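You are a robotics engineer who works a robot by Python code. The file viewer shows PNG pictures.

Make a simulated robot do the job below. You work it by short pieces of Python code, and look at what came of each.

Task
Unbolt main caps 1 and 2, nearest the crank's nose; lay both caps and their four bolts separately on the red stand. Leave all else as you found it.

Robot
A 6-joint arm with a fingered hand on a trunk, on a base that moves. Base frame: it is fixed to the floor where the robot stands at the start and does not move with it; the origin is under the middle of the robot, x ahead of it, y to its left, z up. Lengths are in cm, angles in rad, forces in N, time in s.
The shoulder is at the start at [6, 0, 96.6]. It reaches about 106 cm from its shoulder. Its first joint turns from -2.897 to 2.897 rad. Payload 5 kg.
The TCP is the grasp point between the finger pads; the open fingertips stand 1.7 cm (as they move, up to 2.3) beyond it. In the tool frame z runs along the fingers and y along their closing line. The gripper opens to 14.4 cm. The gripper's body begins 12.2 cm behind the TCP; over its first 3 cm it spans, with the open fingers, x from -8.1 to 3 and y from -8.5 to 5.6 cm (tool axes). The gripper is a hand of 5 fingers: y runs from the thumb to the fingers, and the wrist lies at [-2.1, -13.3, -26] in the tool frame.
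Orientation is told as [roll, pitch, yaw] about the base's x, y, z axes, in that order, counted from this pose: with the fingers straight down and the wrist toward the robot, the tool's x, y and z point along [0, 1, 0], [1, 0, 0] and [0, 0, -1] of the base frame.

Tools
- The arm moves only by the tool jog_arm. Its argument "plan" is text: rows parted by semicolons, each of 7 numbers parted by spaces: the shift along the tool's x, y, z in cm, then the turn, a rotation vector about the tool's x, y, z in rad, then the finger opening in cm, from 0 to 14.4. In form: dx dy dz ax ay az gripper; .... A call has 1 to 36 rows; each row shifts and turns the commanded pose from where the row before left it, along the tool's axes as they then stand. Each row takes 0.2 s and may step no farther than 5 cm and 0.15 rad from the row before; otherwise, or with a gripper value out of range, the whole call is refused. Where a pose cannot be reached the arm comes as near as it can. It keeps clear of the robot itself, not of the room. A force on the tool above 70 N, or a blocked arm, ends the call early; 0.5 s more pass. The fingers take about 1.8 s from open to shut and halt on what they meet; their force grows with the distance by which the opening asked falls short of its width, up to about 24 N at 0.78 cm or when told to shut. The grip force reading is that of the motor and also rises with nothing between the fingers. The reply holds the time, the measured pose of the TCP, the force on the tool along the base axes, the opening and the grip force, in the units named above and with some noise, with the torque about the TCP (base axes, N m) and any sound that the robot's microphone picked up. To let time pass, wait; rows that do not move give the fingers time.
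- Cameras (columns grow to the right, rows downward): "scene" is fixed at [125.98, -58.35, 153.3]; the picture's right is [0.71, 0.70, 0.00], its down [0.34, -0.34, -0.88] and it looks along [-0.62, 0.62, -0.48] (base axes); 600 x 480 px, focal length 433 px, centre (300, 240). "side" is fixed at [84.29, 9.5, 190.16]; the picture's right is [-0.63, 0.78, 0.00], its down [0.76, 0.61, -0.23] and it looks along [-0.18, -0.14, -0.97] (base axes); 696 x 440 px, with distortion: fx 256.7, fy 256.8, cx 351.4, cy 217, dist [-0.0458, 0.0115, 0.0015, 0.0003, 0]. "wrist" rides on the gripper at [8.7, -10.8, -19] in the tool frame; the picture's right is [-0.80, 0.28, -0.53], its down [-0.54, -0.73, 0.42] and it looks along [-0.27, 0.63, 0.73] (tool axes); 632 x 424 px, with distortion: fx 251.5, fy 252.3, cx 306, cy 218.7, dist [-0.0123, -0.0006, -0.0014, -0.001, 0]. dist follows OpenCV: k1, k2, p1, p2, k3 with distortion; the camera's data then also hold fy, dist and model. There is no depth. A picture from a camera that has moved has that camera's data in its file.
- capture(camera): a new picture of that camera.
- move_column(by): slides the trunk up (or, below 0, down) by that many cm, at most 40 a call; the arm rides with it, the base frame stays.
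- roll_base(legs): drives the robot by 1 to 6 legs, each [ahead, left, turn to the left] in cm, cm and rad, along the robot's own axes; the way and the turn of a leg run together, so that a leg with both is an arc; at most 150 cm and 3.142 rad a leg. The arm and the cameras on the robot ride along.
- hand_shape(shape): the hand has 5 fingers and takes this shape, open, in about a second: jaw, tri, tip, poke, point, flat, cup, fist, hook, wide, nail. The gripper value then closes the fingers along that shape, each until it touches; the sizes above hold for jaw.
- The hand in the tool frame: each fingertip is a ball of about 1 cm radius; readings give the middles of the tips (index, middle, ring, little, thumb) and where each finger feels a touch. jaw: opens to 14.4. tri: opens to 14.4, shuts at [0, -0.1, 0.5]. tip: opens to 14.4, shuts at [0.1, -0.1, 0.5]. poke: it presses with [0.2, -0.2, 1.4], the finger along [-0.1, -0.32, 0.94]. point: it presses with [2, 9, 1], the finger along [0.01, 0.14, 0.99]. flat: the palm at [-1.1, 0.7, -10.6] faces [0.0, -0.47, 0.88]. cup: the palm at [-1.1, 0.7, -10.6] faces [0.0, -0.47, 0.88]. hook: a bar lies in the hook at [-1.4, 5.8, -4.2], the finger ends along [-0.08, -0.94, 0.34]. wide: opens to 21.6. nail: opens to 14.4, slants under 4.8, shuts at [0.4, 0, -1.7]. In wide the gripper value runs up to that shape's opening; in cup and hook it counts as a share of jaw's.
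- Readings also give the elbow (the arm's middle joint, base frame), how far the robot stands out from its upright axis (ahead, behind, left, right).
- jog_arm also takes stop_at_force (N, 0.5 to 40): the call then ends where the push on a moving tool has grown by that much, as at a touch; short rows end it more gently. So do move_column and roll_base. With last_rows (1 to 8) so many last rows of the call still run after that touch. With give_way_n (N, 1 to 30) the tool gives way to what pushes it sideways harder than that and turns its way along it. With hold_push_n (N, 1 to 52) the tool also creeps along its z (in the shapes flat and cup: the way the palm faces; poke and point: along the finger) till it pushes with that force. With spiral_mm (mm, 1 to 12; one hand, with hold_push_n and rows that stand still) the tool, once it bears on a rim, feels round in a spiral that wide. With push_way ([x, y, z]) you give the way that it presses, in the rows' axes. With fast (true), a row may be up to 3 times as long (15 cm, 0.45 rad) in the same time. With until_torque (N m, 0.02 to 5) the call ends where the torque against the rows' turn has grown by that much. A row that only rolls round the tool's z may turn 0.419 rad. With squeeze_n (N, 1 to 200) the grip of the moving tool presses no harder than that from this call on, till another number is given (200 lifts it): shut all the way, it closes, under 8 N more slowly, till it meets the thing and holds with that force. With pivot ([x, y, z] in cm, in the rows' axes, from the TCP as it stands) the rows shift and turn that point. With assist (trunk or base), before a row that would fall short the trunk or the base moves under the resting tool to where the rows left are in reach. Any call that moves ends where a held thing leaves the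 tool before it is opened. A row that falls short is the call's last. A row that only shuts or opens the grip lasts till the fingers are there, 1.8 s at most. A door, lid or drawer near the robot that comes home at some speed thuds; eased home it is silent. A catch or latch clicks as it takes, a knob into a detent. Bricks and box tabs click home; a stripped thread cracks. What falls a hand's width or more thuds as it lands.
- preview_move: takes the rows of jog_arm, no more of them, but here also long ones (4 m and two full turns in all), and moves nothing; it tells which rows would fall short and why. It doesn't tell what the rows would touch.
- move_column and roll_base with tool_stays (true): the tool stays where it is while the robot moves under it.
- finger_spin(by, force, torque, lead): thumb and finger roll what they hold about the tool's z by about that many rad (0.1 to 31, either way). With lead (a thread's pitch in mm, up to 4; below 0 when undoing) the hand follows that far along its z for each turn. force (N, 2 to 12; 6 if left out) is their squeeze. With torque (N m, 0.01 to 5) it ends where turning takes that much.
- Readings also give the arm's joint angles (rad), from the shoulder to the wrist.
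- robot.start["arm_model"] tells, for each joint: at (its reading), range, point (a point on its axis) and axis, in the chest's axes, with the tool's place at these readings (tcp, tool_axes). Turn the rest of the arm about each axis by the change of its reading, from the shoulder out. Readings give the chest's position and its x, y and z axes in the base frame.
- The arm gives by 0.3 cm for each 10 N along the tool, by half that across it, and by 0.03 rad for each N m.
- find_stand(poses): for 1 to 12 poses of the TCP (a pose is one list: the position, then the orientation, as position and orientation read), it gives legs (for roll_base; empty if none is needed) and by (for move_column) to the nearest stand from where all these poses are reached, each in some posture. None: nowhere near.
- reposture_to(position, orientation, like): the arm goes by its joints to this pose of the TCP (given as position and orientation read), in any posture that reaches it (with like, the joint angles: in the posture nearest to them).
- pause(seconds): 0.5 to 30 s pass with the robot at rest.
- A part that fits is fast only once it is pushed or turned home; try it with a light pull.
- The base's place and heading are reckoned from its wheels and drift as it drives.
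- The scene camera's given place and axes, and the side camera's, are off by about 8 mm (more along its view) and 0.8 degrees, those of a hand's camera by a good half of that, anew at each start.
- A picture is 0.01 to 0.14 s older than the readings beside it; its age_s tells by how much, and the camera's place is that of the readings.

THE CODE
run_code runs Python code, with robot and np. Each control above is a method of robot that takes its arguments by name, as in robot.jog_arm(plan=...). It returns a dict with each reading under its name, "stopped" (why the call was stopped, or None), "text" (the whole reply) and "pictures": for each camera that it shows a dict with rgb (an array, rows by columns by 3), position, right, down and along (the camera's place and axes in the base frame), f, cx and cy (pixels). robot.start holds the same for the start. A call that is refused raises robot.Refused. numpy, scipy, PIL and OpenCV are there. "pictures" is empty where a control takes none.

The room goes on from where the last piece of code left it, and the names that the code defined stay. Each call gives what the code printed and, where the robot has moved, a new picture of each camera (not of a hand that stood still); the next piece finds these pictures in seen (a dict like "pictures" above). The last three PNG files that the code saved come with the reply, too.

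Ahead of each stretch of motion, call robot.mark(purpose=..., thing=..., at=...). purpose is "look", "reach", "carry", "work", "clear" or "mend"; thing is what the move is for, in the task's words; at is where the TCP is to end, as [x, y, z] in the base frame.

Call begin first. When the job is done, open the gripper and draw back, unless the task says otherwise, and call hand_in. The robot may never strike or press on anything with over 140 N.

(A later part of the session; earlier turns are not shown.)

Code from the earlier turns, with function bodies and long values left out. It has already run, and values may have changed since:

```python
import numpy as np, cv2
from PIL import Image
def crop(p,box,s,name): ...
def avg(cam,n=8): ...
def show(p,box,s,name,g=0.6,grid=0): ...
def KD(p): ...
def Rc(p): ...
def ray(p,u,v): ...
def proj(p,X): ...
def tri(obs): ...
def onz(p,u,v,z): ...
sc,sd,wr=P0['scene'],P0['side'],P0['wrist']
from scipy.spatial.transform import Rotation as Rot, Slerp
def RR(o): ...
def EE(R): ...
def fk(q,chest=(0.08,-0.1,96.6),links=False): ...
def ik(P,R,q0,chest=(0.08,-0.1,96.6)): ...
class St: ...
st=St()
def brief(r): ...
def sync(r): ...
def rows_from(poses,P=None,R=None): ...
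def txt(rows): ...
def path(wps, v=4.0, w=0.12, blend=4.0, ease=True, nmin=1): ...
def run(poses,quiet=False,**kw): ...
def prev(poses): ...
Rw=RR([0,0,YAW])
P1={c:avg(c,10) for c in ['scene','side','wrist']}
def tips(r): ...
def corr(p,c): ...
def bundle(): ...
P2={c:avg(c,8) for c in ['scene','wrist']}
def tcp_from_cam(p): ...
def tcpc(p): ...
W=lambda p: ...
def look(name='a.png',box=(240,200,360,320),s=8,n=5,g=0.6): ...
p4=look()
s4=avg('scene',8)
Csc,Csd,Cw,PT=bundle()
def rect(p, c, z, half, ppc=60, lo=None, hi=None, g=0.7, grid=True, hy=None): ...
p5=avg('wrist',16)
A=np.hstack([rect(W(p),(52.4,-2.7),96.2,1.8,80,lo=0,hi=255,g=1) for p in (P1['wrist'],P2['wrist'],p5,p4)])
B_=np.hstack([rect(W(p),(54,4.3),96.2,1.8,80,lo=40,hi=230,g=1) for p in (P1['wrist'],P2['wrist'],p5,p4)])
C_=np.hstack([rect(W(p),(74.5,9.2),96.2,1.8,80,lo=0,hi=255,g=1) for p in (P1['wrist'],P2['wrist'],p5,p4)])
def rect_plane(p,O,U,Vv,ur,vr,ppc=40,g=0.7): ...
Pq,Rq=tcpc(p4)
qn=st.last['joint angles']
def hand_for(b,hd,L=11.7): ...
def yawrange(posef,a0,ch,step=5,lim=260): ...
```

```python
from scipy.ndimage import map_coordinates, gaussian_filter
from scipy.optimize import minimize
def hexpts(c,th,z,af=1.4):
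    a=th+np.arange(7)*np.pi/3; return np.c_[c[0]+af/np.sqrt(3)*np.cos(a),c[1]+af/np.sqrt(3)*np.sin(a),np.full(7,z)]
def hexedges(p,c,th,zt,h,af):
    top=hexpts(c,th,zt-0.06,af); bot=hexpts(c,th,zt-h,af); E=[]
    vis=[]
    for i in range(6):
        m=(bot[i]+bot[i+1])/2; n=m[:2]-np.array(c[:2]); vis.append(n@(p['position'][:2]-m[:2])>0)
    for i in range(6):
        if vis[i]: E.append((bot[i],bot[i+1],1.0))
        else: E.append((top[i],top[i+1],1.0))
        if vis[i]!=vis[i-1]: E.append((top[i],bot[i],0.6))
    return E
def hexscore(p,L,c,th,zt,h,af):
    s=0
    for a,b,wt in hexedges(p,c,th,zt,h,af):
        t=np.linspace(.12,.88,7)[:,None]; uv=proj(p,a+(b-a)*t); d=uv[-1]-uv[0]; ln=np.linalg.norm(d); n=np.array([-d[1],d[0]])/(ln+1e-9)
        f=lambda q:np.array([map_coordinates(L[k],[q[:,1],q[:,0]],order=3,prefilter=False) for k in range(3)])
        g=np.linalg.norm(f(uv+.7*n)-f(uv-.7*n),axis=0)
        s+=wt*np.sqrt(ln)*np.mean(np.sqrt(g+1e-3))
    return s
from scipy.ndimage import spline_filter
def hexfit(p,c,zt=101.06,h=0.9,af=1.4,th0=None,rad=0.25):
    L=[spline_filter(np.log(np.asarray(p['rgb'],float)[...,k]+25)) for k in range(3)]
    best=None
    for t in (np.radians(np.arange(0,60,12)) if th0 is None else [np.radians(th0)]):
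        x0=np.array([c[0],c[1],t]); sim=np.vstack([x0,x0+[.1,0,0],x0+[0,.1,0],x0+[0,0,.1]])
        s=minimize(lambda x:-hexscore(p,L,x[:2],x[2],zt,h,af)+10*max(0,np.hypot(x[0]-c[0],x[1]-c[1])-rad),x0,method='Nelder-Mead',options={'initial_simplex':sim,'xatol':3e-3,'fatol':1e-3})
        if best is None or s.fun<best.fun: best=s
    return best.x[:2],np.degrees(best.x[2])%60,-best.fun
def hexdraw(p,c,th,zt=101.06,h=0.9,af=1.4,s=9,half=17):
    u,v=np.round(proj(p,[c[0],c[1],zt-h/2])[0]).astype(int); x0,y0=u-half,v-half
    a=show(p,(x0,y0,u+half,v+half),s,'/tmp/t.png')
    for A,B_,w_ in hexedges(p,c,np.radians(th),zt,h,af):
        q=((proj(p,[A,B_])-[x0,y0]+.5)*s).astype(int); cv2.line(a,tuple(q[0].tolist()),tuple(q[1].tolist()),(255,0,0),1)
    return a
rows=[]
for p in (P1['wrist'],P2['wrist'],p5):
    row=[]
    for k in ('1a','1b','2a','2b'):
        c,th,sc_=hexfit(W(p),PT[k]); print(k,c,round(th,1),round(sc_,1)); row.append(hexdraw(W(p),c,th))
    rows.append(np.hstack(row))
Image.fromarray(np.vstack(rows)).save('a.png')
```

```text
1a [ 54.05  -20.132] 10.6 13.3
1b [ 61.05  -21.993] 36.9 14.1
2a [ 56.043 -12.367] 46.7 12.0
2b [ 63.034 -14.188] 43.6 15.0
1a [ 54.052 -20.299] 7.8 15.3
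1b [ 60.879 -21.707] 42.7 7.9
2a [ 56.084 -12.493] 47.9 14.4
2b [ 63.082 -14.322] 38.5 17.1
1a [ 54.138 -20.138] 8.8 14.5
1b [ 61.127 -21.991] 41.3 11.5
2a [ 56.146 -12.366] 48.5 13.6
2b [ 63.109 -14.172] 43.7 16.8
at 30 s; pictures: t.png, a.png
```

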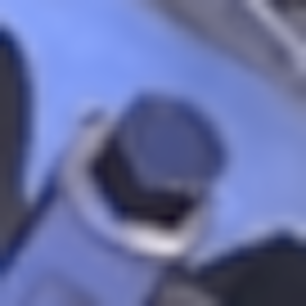

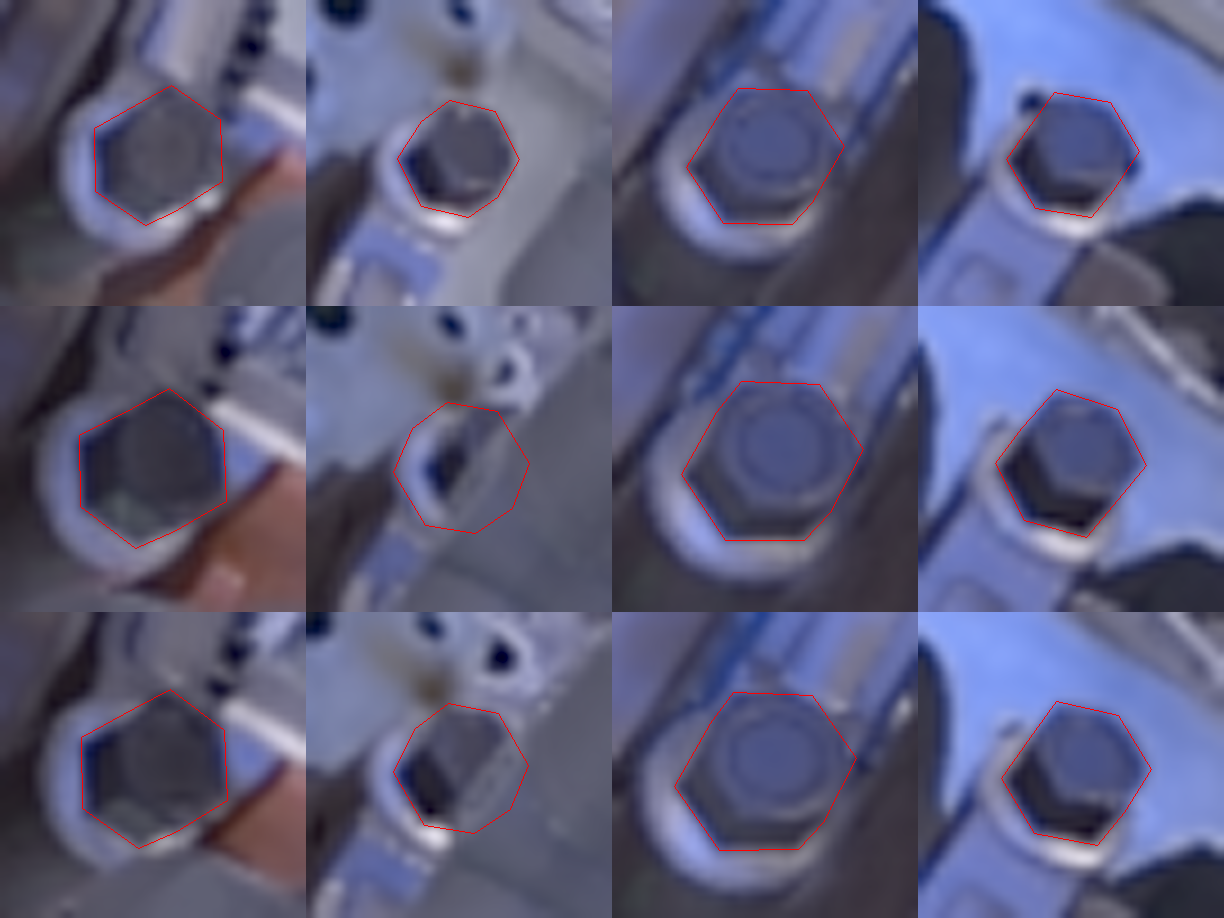

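```python
def sv(q,ch):
    J=[];P,R=fk(q,ch)
    for i in [0,1,3,4,5,6]:
        q2=np.array(q,float);q2[i]+=1e-4;p,r=fk(q2,ch);J.append(np.r_[(p-P)/30,Rot.from_matrix(r@R.T).as_rotvec()]/1e-4)
    return round(np.linalg.svd(np.array(J))[1][-1],3)
for dz in (-10,0,5,10):
    ch=(0,0.1,96.45+dz);print('dz',dz)
    for n,(P,R) in {'pick':(np.array([71,-3.6,96.2]),RR([0,0,-.43])),'1a':(PT['1a'],Rw),'2b':(PT['2b'],Rw),'2b-77':hand_for(PT['2b'],-77),'2b-30':hand_for(PT['2b'],-30),'1b-40':hand_for(PT['1b'],-40),'2a230':hand_for(PT['2a'],230),'tray':(np.array([38,-72,87]),RR([0,0,-.3]))}.items():
        q,e=ik(P,R,qn,ch);print('  ',n,q,e,sv(q,ch))
Image.fromarray(np.vstack([rect(W(P1['wrist']),(71.5,-2),95.4,4.5,50,hy=11,lo=0,hi=220,g=.8),rect(corr(sd,Csd),(71.5,-2),95.4,4.5,50,hy=11,lo=0,hi=220,g=.8),rect(corr(sc,Csc),(71.5,-2),95.4,4.5,50,hy=11,lo=0,hi=220,g=.8)])).save('a.png')
```

```text
dz -10
   pick [ 0.003  0.198  0.     1.424 -0.611  1.104  0.238] 0.0 0.321
   1a [ 0.5   -0.153  0.     1.696 -0.137  1.141 -0.602] 0.0 0.361
   2b [ 0.29   0.018  0.     1.52  -0.282  1.124 -0.341] 0.0 0.349
   2b-77 [ 0.58   0.357  0.     1.093  0.047  1.482 -1.286] 0.0 0.267
   2b-30 [ 0.493  0.926  0.     0.206 -0.154  2.305 -2.127] 3.38 0.0
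   1b-40 [ 0.633  0.926  0.     0.206 -0.14   2.275 -2.081] 3.28 0.0
   2a230 [ 0.441 -0.298  0.     1.826 -0.502  1.164 -0.009] 0.0 0.336
   tray [ 1.312  1.11   0.     0.206  0.     1.75  -1.511] 0.41 0.0
dz 0
   pick [ 0.003  0.219  0.     1.64  -0.606  0.837  0.428] 0.0 0.307
   1a [ 0.5   -0.153  0.     1.94  -0.009  0.855 -0.577] 0.0 0.289
   2b [ 0.29   0.016  0.     1.765 -0.19   0.833 -0.262] 0.0 0.301
   2b-77 [ 0.58   0.327  0.     1.377  0.203  1.204 -1.323] 0.0 0.323
   2b-30 [ 0.485  1.016  0.     0.27  -0.127  2.219 -2.154] 0.0 0.023
   1b-40 [ 0.626  0.978  0.     0.337 -0.091  2.148 -2.104] 0.0 0.046
   2a230 [ 0.44  -0.303  0.     2.073 -0.456  0.879  0.143] 0.0 0.274
   tray [ 1.312  0.974  0.     0.694  0.199  1.376 -1.555] 0.0 0.16
dz 5
   pick [ 0.003  0.254  0.     1.72  -0.631  0.713  0.538] 0.0 0.27
   1a [ 0.5   -0.127  0.     2.038  0.067  0.713 -0.583] 0.0 0.249
   2b [ 0.29   0.04   0.     1.861 -0.145  0.691 -0.229] 0.0 0.257
   2b-77 [ 0.58   0.342  0.     1.48   0.283  1.083 -1.359] 0.0 0.334
   2b-30 [ 0.485  0.871  0.     0.652  0.02   1.932 -2.138] 0.0 0.149
   1b-40 [ 0.626  0.863  0.     0.667  0.036  1.896 -2.096] 0.0 0.154
   2a230 [ 0.44  -0.278  0.     2.175 -0.452  0.733  0.232] 0.0 0.238
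   tray [ 1.312  0.99   0.     0.788  0.268  1.264 -1.585] 0.0 0.186
dz 10
   pick [ 0.003  0.304  0.     1.782 -0.683  0.597  0.668] 0.0 0.23
   1a [ 0.499 -0.082  0.     2.12   0.162  0.57  -0.611] 0.0 0.205
   2b [ 0.29   0.081  0.     1.94  -0.1    0.55  -0.199] 0.0 0.21
   2b-77 [ 0.58   0.372  0.     1.561  0.37   0.972 -1.407] 0.0 0.33
   2b-30 [ 0.485  0.85   0.     0.81   0.096  1.78  -2.147] 0.0 0.195
   1b-40 [ 0.626  0.844  0.     0.821  0.111  1.748 -2.108] 0.0 0.199
   2a230 [ 0.44  -0.232  0.     2.263 -0.472  0.584  0.344] 0.0 0.198
   tray [ 1.312  1.029  0.     0.842  0.331  1.173 -1.618] 0.0 0.2
at 30 s; pictures: a.png
```

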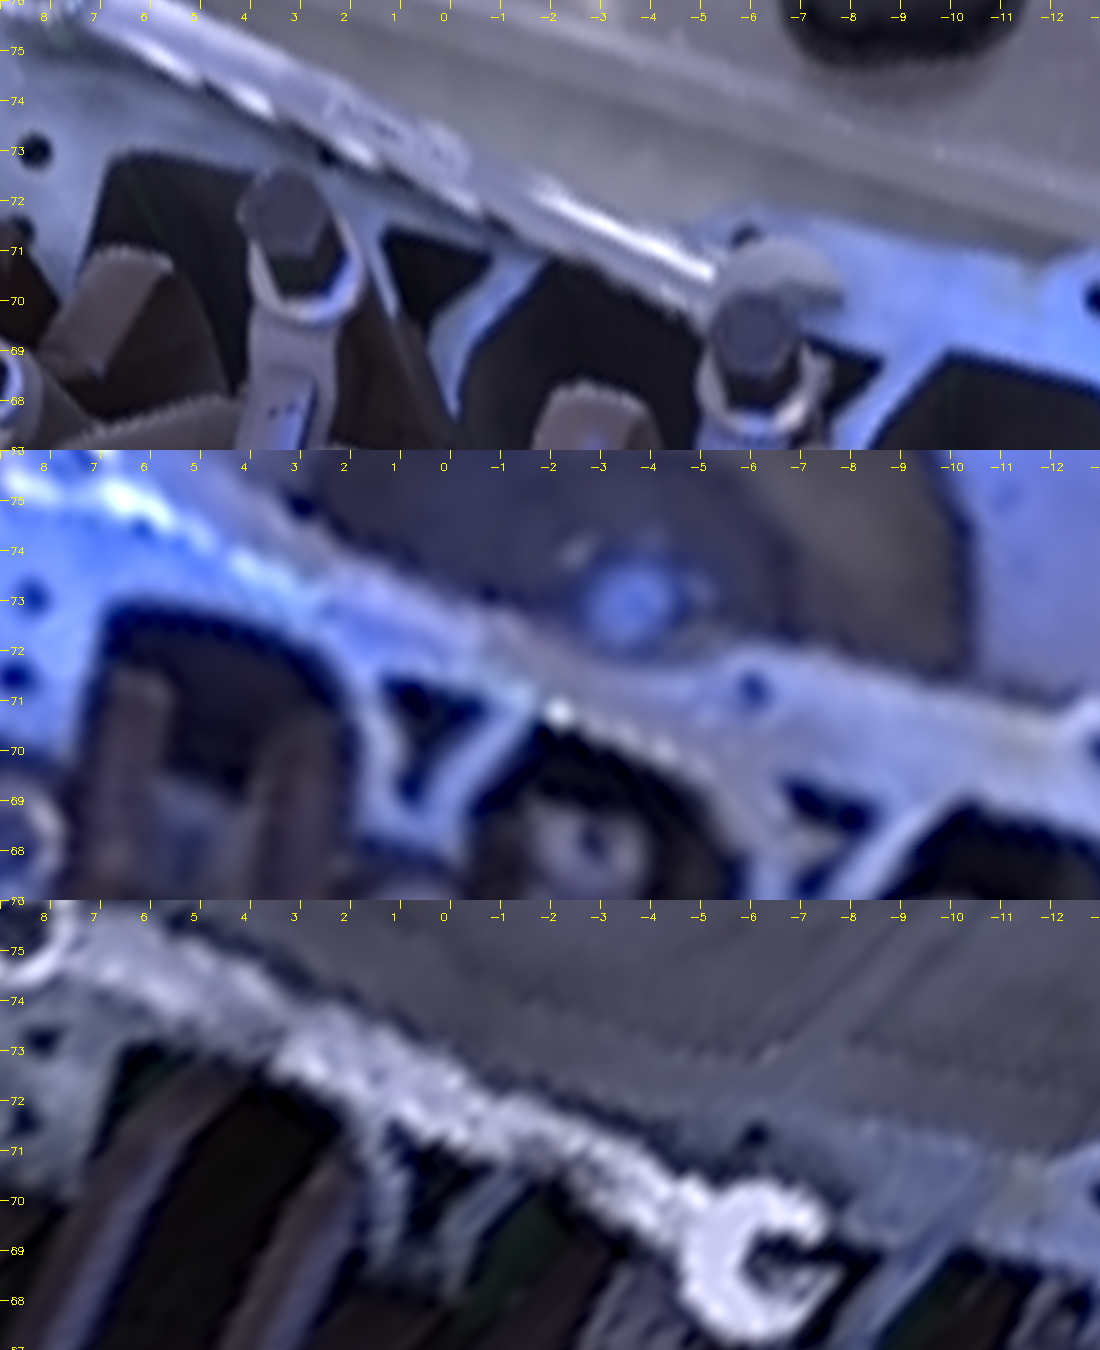

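```python
robot.mark(purpose='reach',thing='spanner on the far rail',at=[71.0,-2.9,103.0])
r=robot.move_column(by=8); brief(r); st.P=st.P+[0,0,8]
r=robot.hand_shape(shape='tri'); brief(r); st.g=14.4
Rs=RR([0,0,-0.43])
ps=path([((69.5,-4.5,109),Rs,5.5),((71.0,-2.9,103.0),Rs,3.6)],v=3.2)
r=run(ps)
p6=avg('wrist',10); print(tcpc(p6)[0]); r6=r
Image.fromarray(rect(W(p6),(72.5,1),96.0,6,50,hy=11,lo=0,hi=240,g=.8)).save('a.png')
show(p6,(150,150,370,340),5,'b.png',grid=10,g=0.8)
```

```text
stopped: None | clock: 31.5 | position: [54.1, -20.41, 111.09] | orientation: [-0.002, 0.0, -0.26] | contact_force: [-0.3, -0.2, -0.2] | wrist_torque: [0.0, 0.0, 0.03] | grip_width: 3.49 | finger_force: 0.0
    fingertips: [[0.0, 2.69, 0.62], [-1.21, -0.56, -6.73], [-3.64, -1.01, -7.93], [-5.14, -1.24, -8.65], [0.02, -2.88, 0.45]]
stopped: None | clock: 32.4 | position: [54.1, -20.4, 111.13] | orientation: [-0.002, 0.0, -0.26] | contact_force: [0.5, 0.5, 1.0] | wrist_torque: [-0.02, 0.0, 0.03] | grip_width: 13.7 | finger_force: 0.0
    fingertips: [[1.1, 7.86, 0.55], [-1.3, 7.34, 0.66], [-3.64, -1.01, -7.93], [-5.14, -1.24, -8.65], [-0.05, -8.18, 0.3]]
stopped: None | clock: 35.8 | position: [70.93, -2.99, 103.21] | orientation: [0.003, 0.0, -0.431] | contact_force: [-0.2, -0.7, 0.0] | wrist_torque: [0.0, -0.03, 0.0] | grip_width: 3.47 | finger_force: 0.1
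    fingertips: [[1.23, 2.69, 0.64], [-1.18, 2.78, 0.45], [-3.64, -1.01, -7.93], [-5.14, -1.12, -8.8], [0.04, -2.87, 0.36]]
    joints allow a turn about the tool's z of: [1.745, -2.269]
[ 70.849  -2.893 103.116]
at 36 s; pictures: scene, wrist, side, a.png, b.png
```

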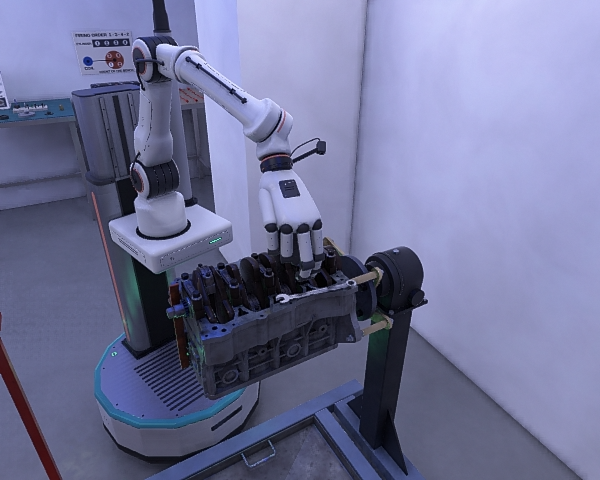

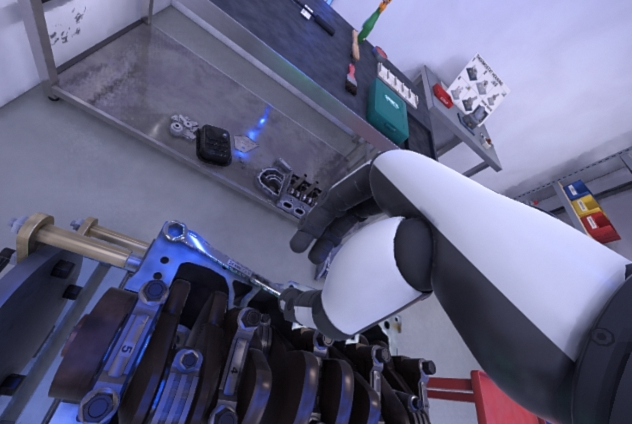

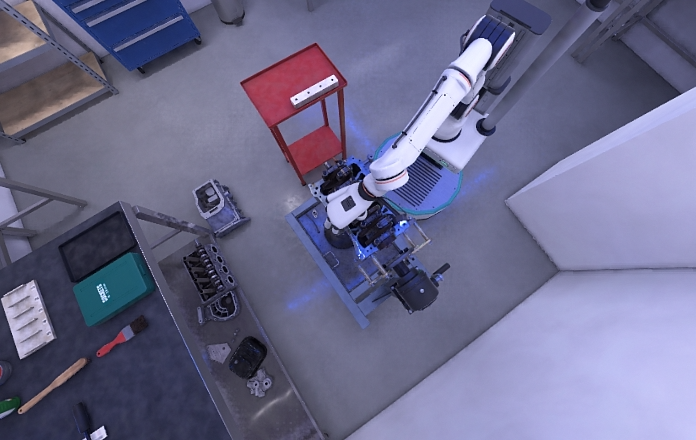

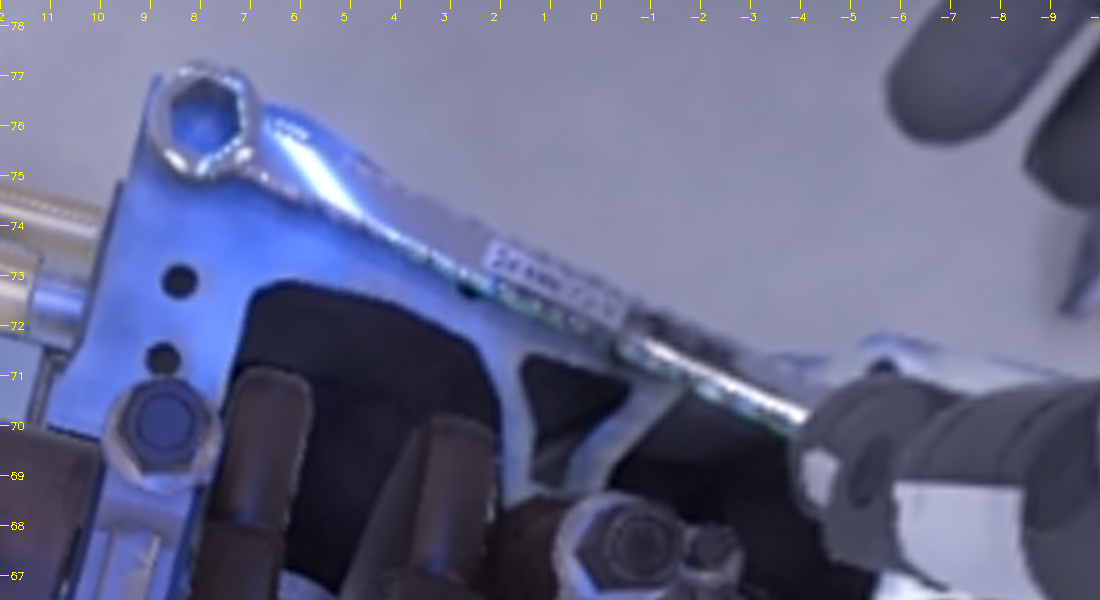

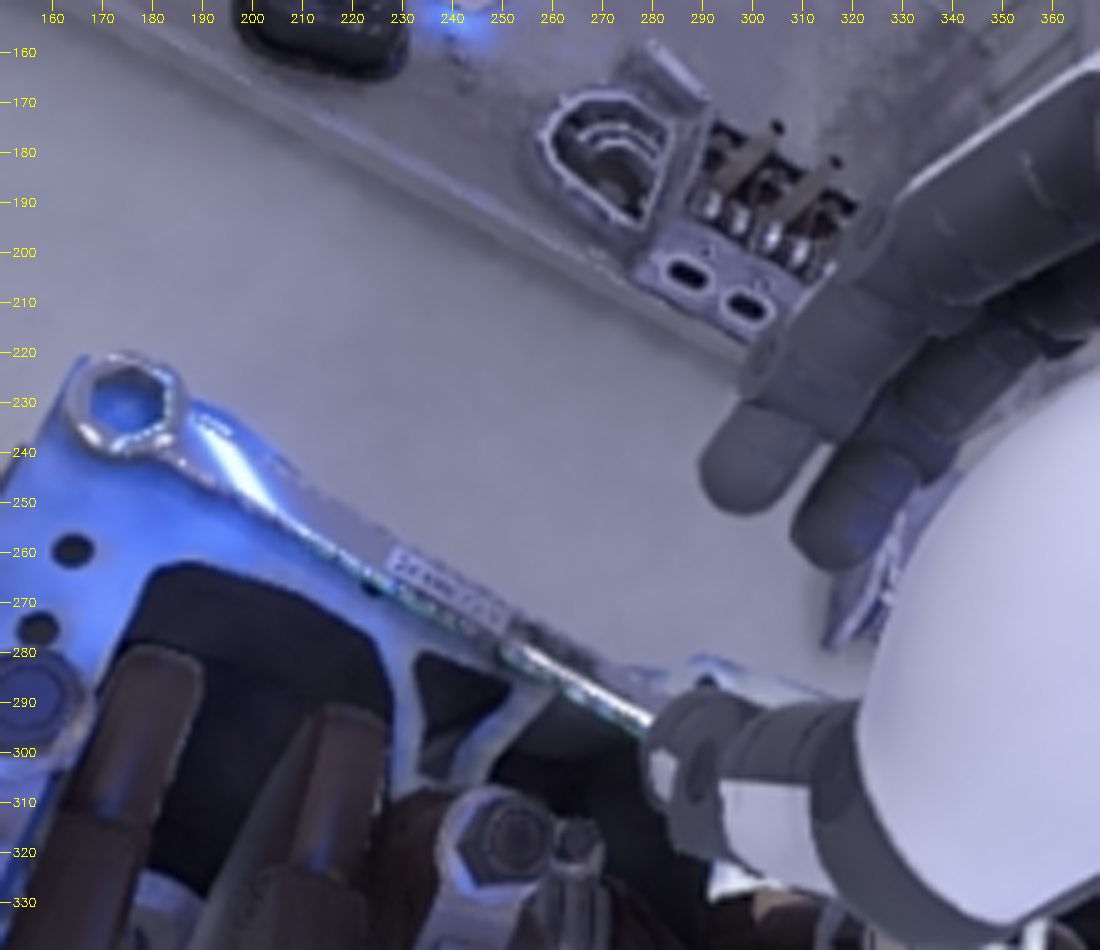

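```python
SP_HOME=dict(ring=np.array([76.05,7.9]),ang=64.7)
Rs=RR([0,0,np.radians(64.7-90)])
st.P,_=tcpc(p6)
G=np.array([71.1,-2.58,96.6]); yv=Rs[:,1]
robot.mark(purpose='reach',thing='spanner on the far rail',at=G.tolist())
ps=path([(G+0.15*yv+[0,0,3],Rs,2.4),(G+0.15*yv,Rs,2.4)],v=0.7)
r=run(ps,stop_at_force=3)
p7=look(box=(200,190,360,330),s=7)
```

```text
stopped: stopped in row 12: the force on the tool changed by as much as was asked; the commanded pose now lies on the row's line, as far along as the tool got | clock: 39.4 | position: [71.37, -2.81, 96.99] | orientation: [0.001, 0.004, -0.436] | contact_force: [1.1, -2.5, -0.4] | wrist_torque: [0.09, 0.08, 0.06] | grip_width: 2.37 | finger_force: 0.1
    fingertips: [[1.3, 2.17, 0.6], [-1.24, 2.21, 0.66], [-3.58, -1.06, -7.81], [-5.26, -1.2, -8.85], [0.01, -2.25, 0.33]]
    touch: [-, -, -, -, [0.79, -4.68, -2.85]]
    joints allow a turn about the tool's z of: [1.92, -0.175]
    stopped in row 12: the force on the tool changed by as much as was asked; the commanded pose now lies on the row's line, as far along as the tool got
tcp(cam) [71.321 -2.826 96.963]
at 39 s; pictures: scene, wrist, side, a.png
```

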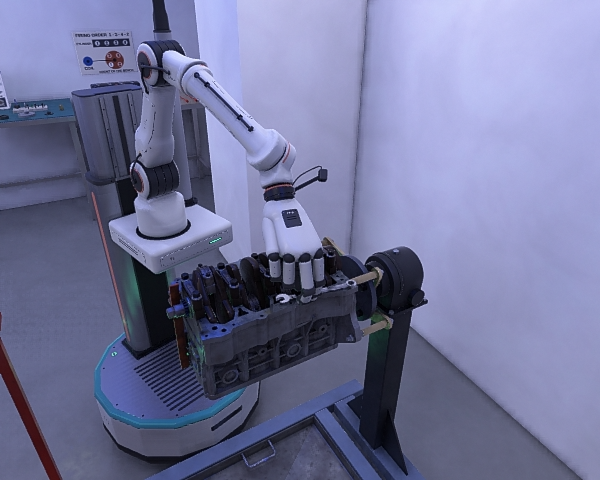

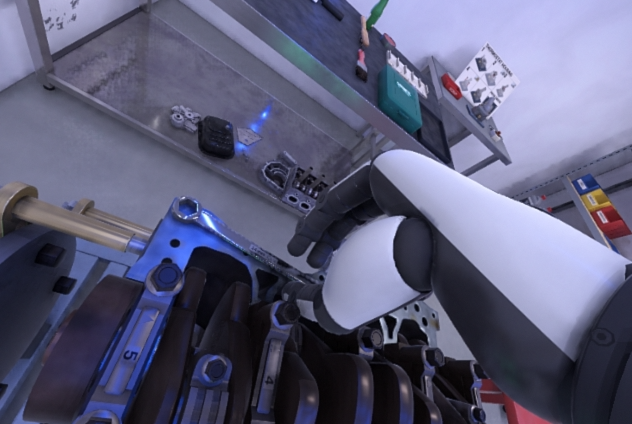

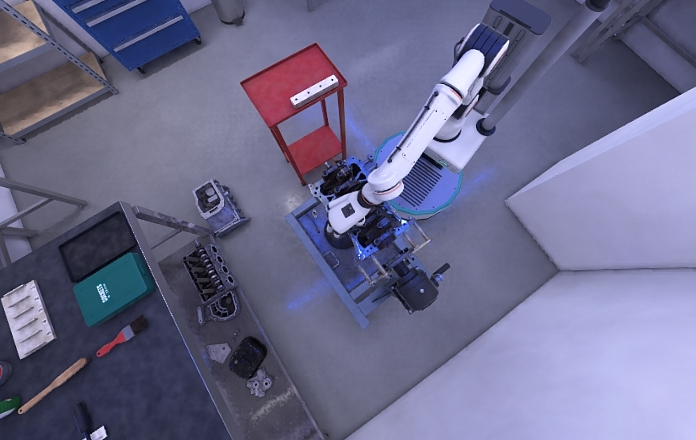

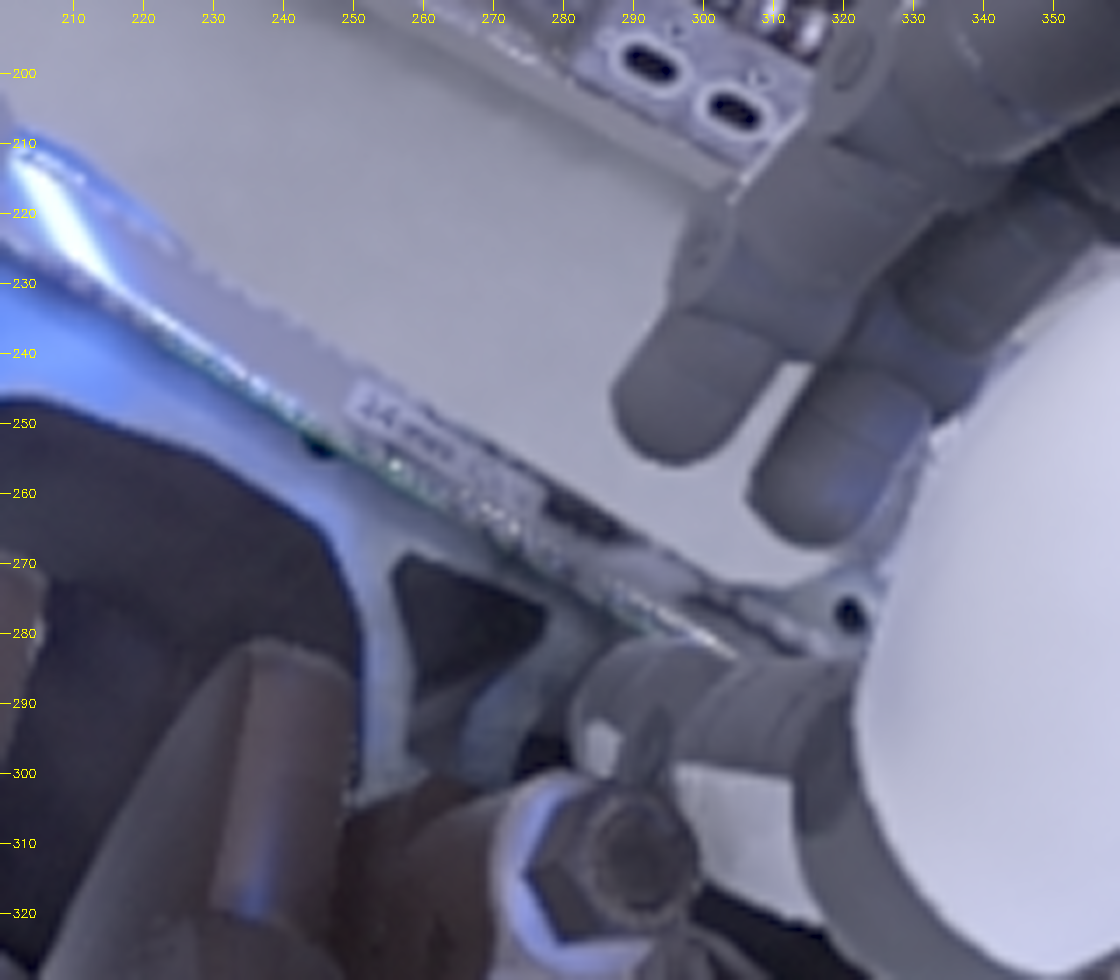

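```python
st.P,_=tcpc(p7); st.R=Rs
G=np.array([71.1,-2.75,96.62])
r=run([(np.array([71.25,-2.82,96.9]),Rs,1.9),(np.array([71.17,-2.78,96.75]),Rs,1.7),(G,Rs,1.7)],stop_at_force=4)
r=run([(st.P,st.R,0.0),(st.P,st.R,0.0)])
p8=look(box=(160,180,360,330),s=6)
```

```text
stopped: None | clock: 40.7 | position: [71.16, -2.58, 96.75] | orientation: [0.0, -0.001, -0.437] | contact_force: [1.2, -0.3, 4.0] | wrist_torque: [-0.07, -0.01, 0.02] | grip_width: 1.45 | finger_force: 2.4
    fingertips: [[1.22, 1.55, 0.51], [-1.3, 1.61, 0.44], [-3.56, -0.74, -8.87], [-5.2, -0.92, -9.73], [0.06, -1.39, 0.28]]
    touch: [[1.19, 0.73, 0.89], [-1.94, 1.19, 1.48], -, -, -]
    joints allow a turn about the tool's z of: [1.92, -0.175]
stopped: None | clock: 41.5 | position: [71.17, -2.61, 96.78] | orientation: [-0.001, -0.001, -0.437] | contact_force: [0.9, -0.3, 4.0] | wrist_torque: [-0.06, -0.03, -0.01] | grip_width: 1.25 | finger_force: 5.3
    mean force: [1.57, 0.22, 3.74]
    fingertips: [[1.24, 1.41, 0.46], [-1.28, 1.37, 0.32], [-3.48, -0.89, -8.42], [-5.22, -1.1, -9.29], [0.0, -1.32, 0.3]]
    touch: [[1.22, 0.65, 0.99], [-1.77, 0.97, 1.53], -, -, [-0.01, -0.59, 1.01]]
    joints allow a turn about the tool's z of: [1.92, -0.175]
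tcp(cam) [71.135 -2.583 96.689]
at 41 s; pictures: scene, wrist, side, a.png
```

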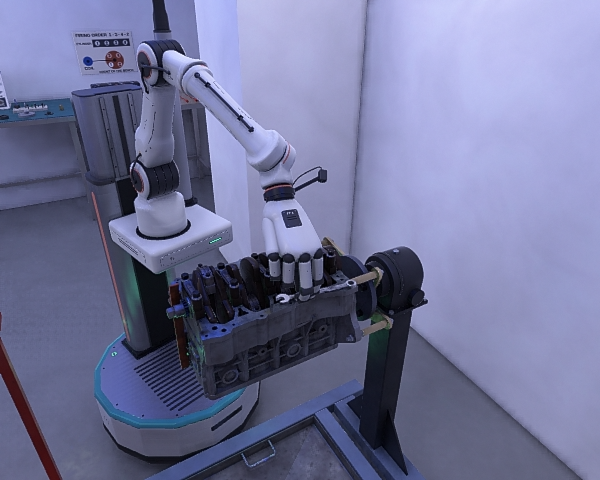

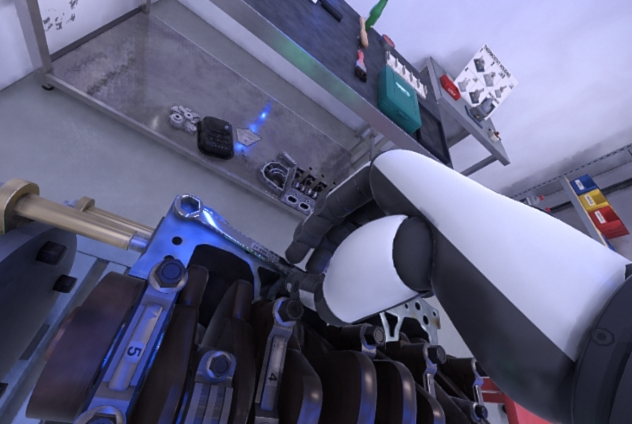

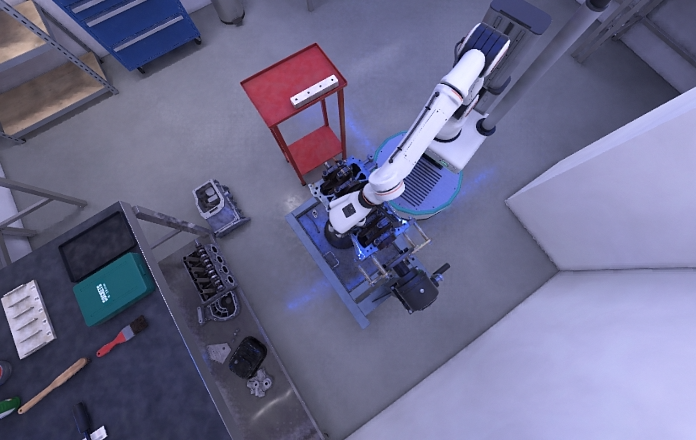

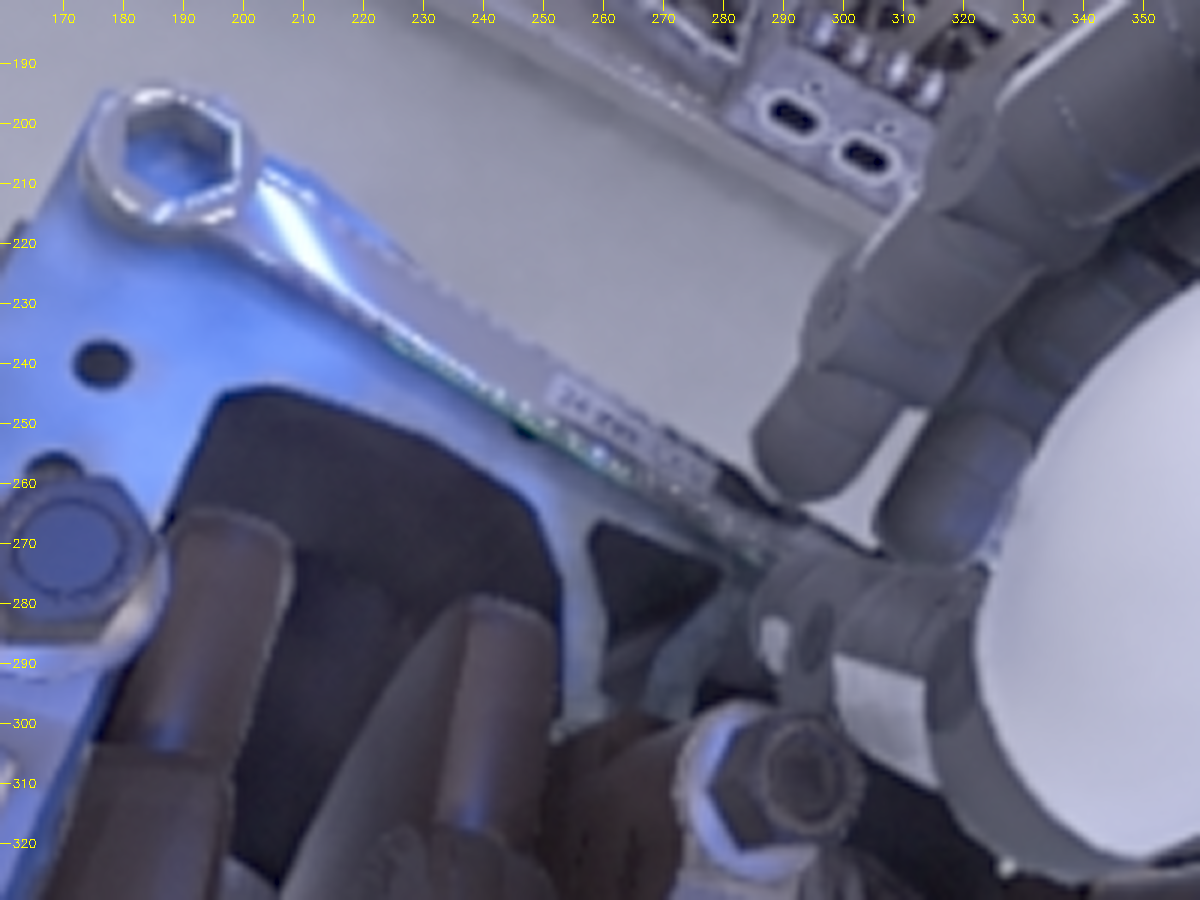

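```python
r=robot.pause(seconds=0.6); brief(r)
s8=avg('scene',8); show(s8,(265,255,365,320),11,'a.png',grid=10)
Image.fromarray(rect(W(p8),(72.5,1),95.8,5,55,hy=10,lo=0,hi=240,g=.8)).save('b.png')
print(tri([(W(p6),174.5,230.3),(W(p8),189,205.5),(W(P2['wrist']),84,38),(corr(sc,Csc),350.5,282)]))
print(tri([(W(p6),164,259.7),(W(p8),176.3,240.2),(W(P2['wrist']),65,55.3),(corr(sc,Csc),341.5,279.2)]))
```

```text
stopped: None | clock: 42.0 | position: [71.17, -2.61, 96.79] | orientation: [-0.001, -0.001, -0.437] | contact_force: [1.0, -0.1, 3.1] | wrist_torque: [-0.08, -0.01, 0.01] | grip_width: 1.21 | finger_force: 5.4
    mean force: [1.01, -0.37, 3.72]
    fingertips: [[1.24, 1.41, 0.46], [-1.28, 1.37, 0.32], [-3.48, -0.89, -8.42], [-5.22, -1.1, -9.29], [0.0, -1.32, 0.3]]
    touch: [[1.18, 0.66, 0.99], [-1.75, 1.08, 1.51], -, -, [0.01, -0.64, 1.02]]
(array([76.043,  7.916, 96.106]), [0.05, 0.09, 0.13, 0.06])
(array([73.121,  8.362, 95.241]), [0.02, 0.11, 0.07, 0.07])
at 42 s; pictures: scene, wrist, side, a.png, b.png
```

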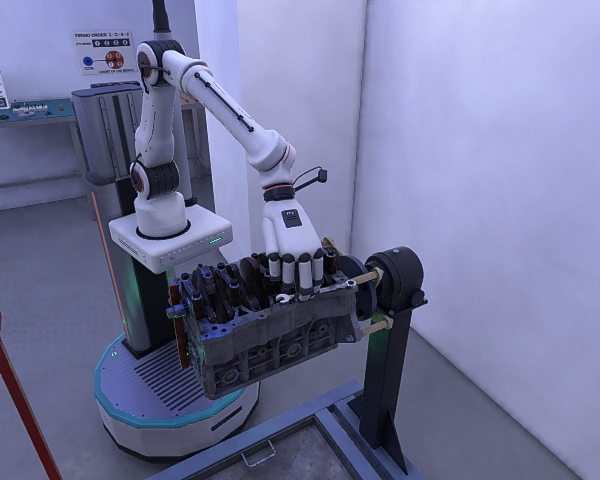

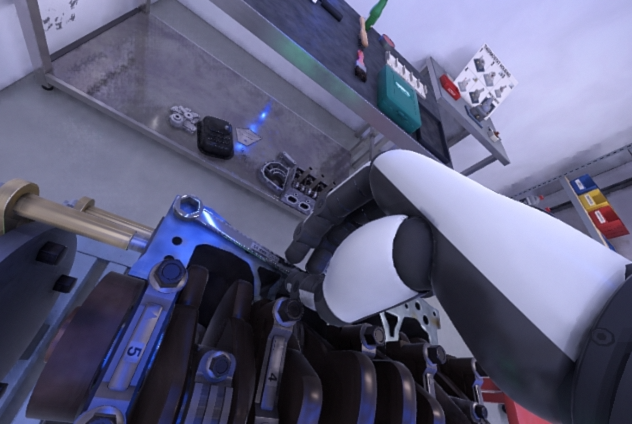

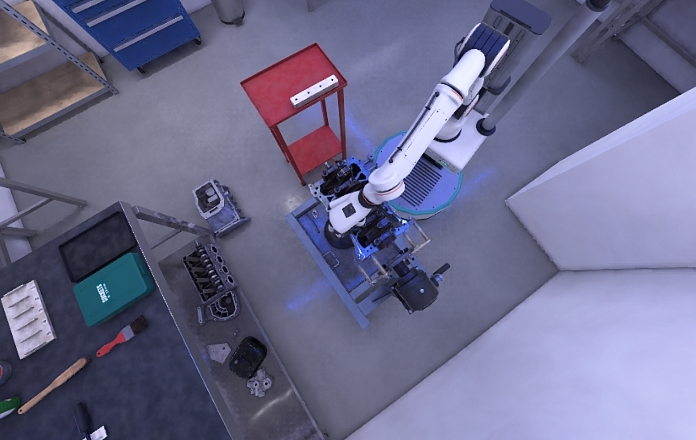

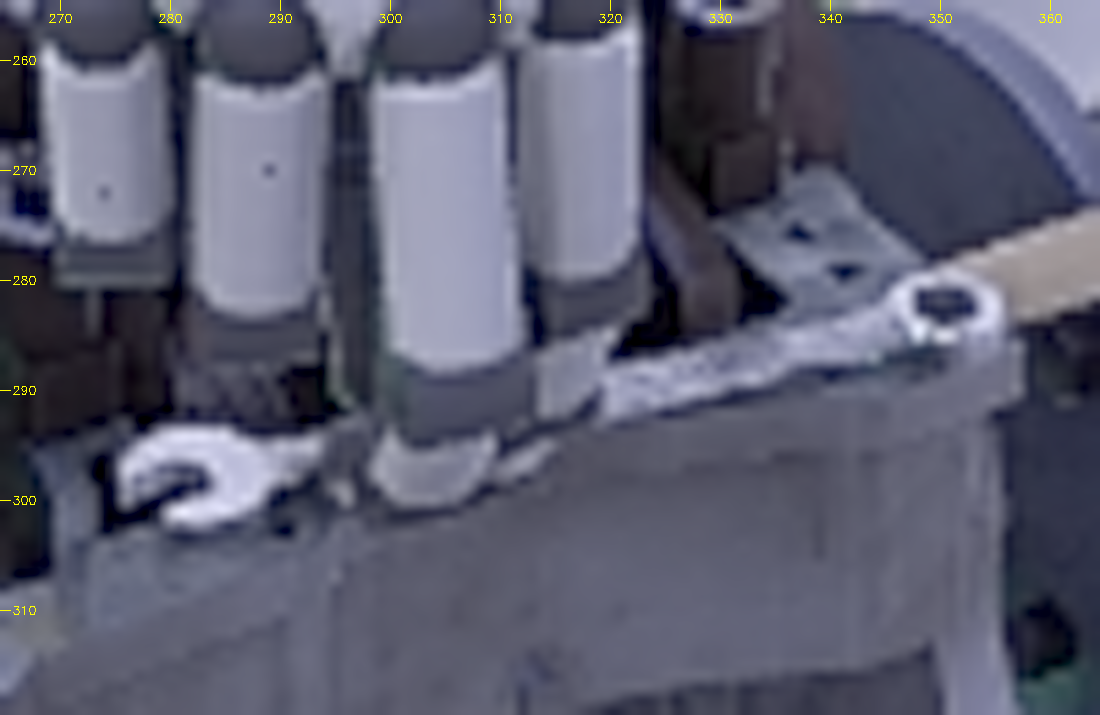

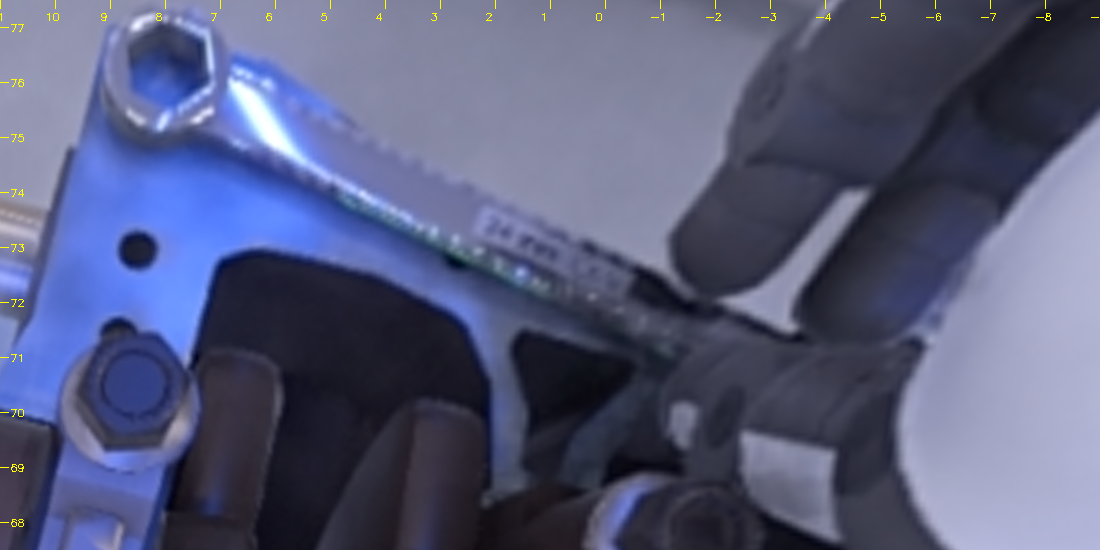

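```python
xv,yv=Rs[:,0],Rs[:,1]
G0=np.array([71.1,-2.7,96.65])
ps=[(G0+0.25*yv+[0,0,0.03],Rs,2.1),(G0+0.3*yv+[0,0,-0.15],Rs,2.1),(G0+0.3*yv+[0,0,-0.35],Rs,2.1),(G0+0.3*yv+[0,0,-0.5],Rs,2.1)]
r=run(ps,stop_at_force=4)
```

```text
stopped: stopped in row 4: the force on the tool changed by as much as was asked; the commanded pose now lies on the row's line, as far along as the tool got | clock: 43.6 | position: [71.49, -2.79, 96.59] | orientation: [0.001, 0.002, -0.438] | contact_force: [-0.1, -0.4, -0.1] | wrist_torque: [0.04, 0.0, 0.01] | grip_width: 2.11 | finger_force: 0.1
    fingertips: [[1.23, 1.93, 0.47], [-1.28, 2.21, 0.5], [-3.42, -0.88, -8.27], [-5.22, -1.01, -9.22], [-0.02, -1.78, 0.33]]
    joints allow a turn about the tool's z of: [1.745, -0.175]
    stopped in row 4: the force on the tool changed by as much as was asked; the commanded pose now lies on the row's line, as far along as the tool got
at 44 s; pictures: scene, wrist, side
```

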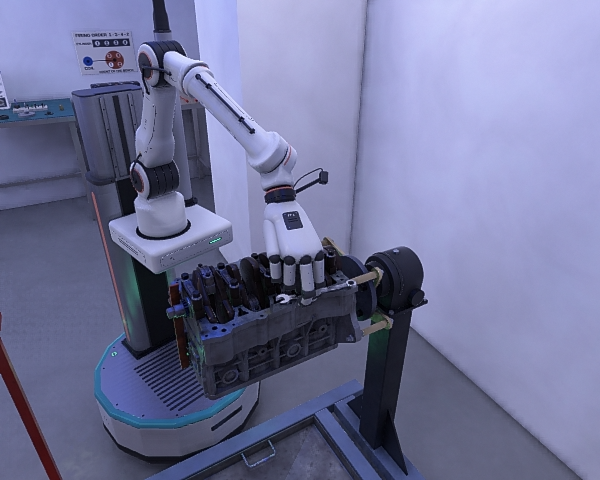

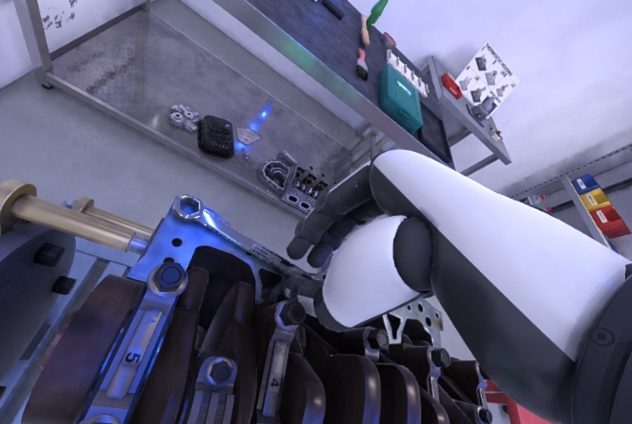

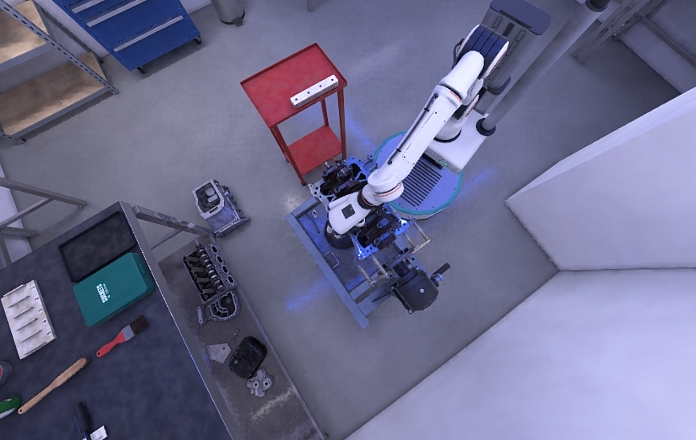

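```python
p=avg('wrist',1); st.P,_=tcpc(p); st.R=Rs; print(st.P)
a=st.P.copy(); b=G0+0.22*yv; b[2]=96.15
r=run([(a+(b-a)*t,Rs,2.1) for t in (.35,.7,1)],stop_at_force=4)
if not r['stopped']:
    r=run([(b-0.1*yv,Rs,0.0),(b-0.1*yv,Rs,0.0),(b-0.1*yv,Rs,0.0)])
p9=look(box=(160,180,360,330),s=6)
```

```text
[71.465 -2.722 96.524]
stopped: None | clock: 44.4 | position: [71.29, -2.77, 96.43] | orientation: [0.004, 0.004, -0.435] | contact_force: [2.4, -1.2, 2.2] | wrist_torque: [0.08, 0.09, 0.06] | grip_width: 2.05 | finger_force: 0.1
    fingertips: [[1.19, 1.98, 0.55], [-1.18, 1.87, 0.53], [-3.51, -1.0, -8.08], [-5.11, -1.22, -9.01], [-0.02, -2.01, 0.47]]
    touch: [-, [-1.59, 1.4, 0.92], -, -, [0.87, -4.75, -3.56]]
    joints allow a turn about the tool's z of: [1.92, -0.175]
stopped: None | clock: 45.4 | position: [71.14, -2.71, 96.16] | orientation: [0.0, 0.0, -0.436] | contact_force: [3.5, 0.2, 0.3] | wrist_torque: [-0.01, -0.07, 0.08] | grip_width: 1.16 | finger_force: 23.7
    mean force: [1.98, -0.4, 1.92]
    fingertips: [[1.25, 1.46, 0.61], [-1.23, 2.03, 0.51], [-3.5, -0.92, -8.22], [-5.07, -1.06, -9.09], [-0.21, -1.16, 0.33]]
    touch: [[1.15, 0.84, 0.48], [-1.59, 1.36, 0.6], -, -, [-0.06, -0.31, 0.38]]
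    joints allow a turn about the tool's z of: [1.92, -0.175]
tcp(cam) [71.292 -2.571 96.199]
at 45 s; pictures: scene, wrist, side, a.png
```

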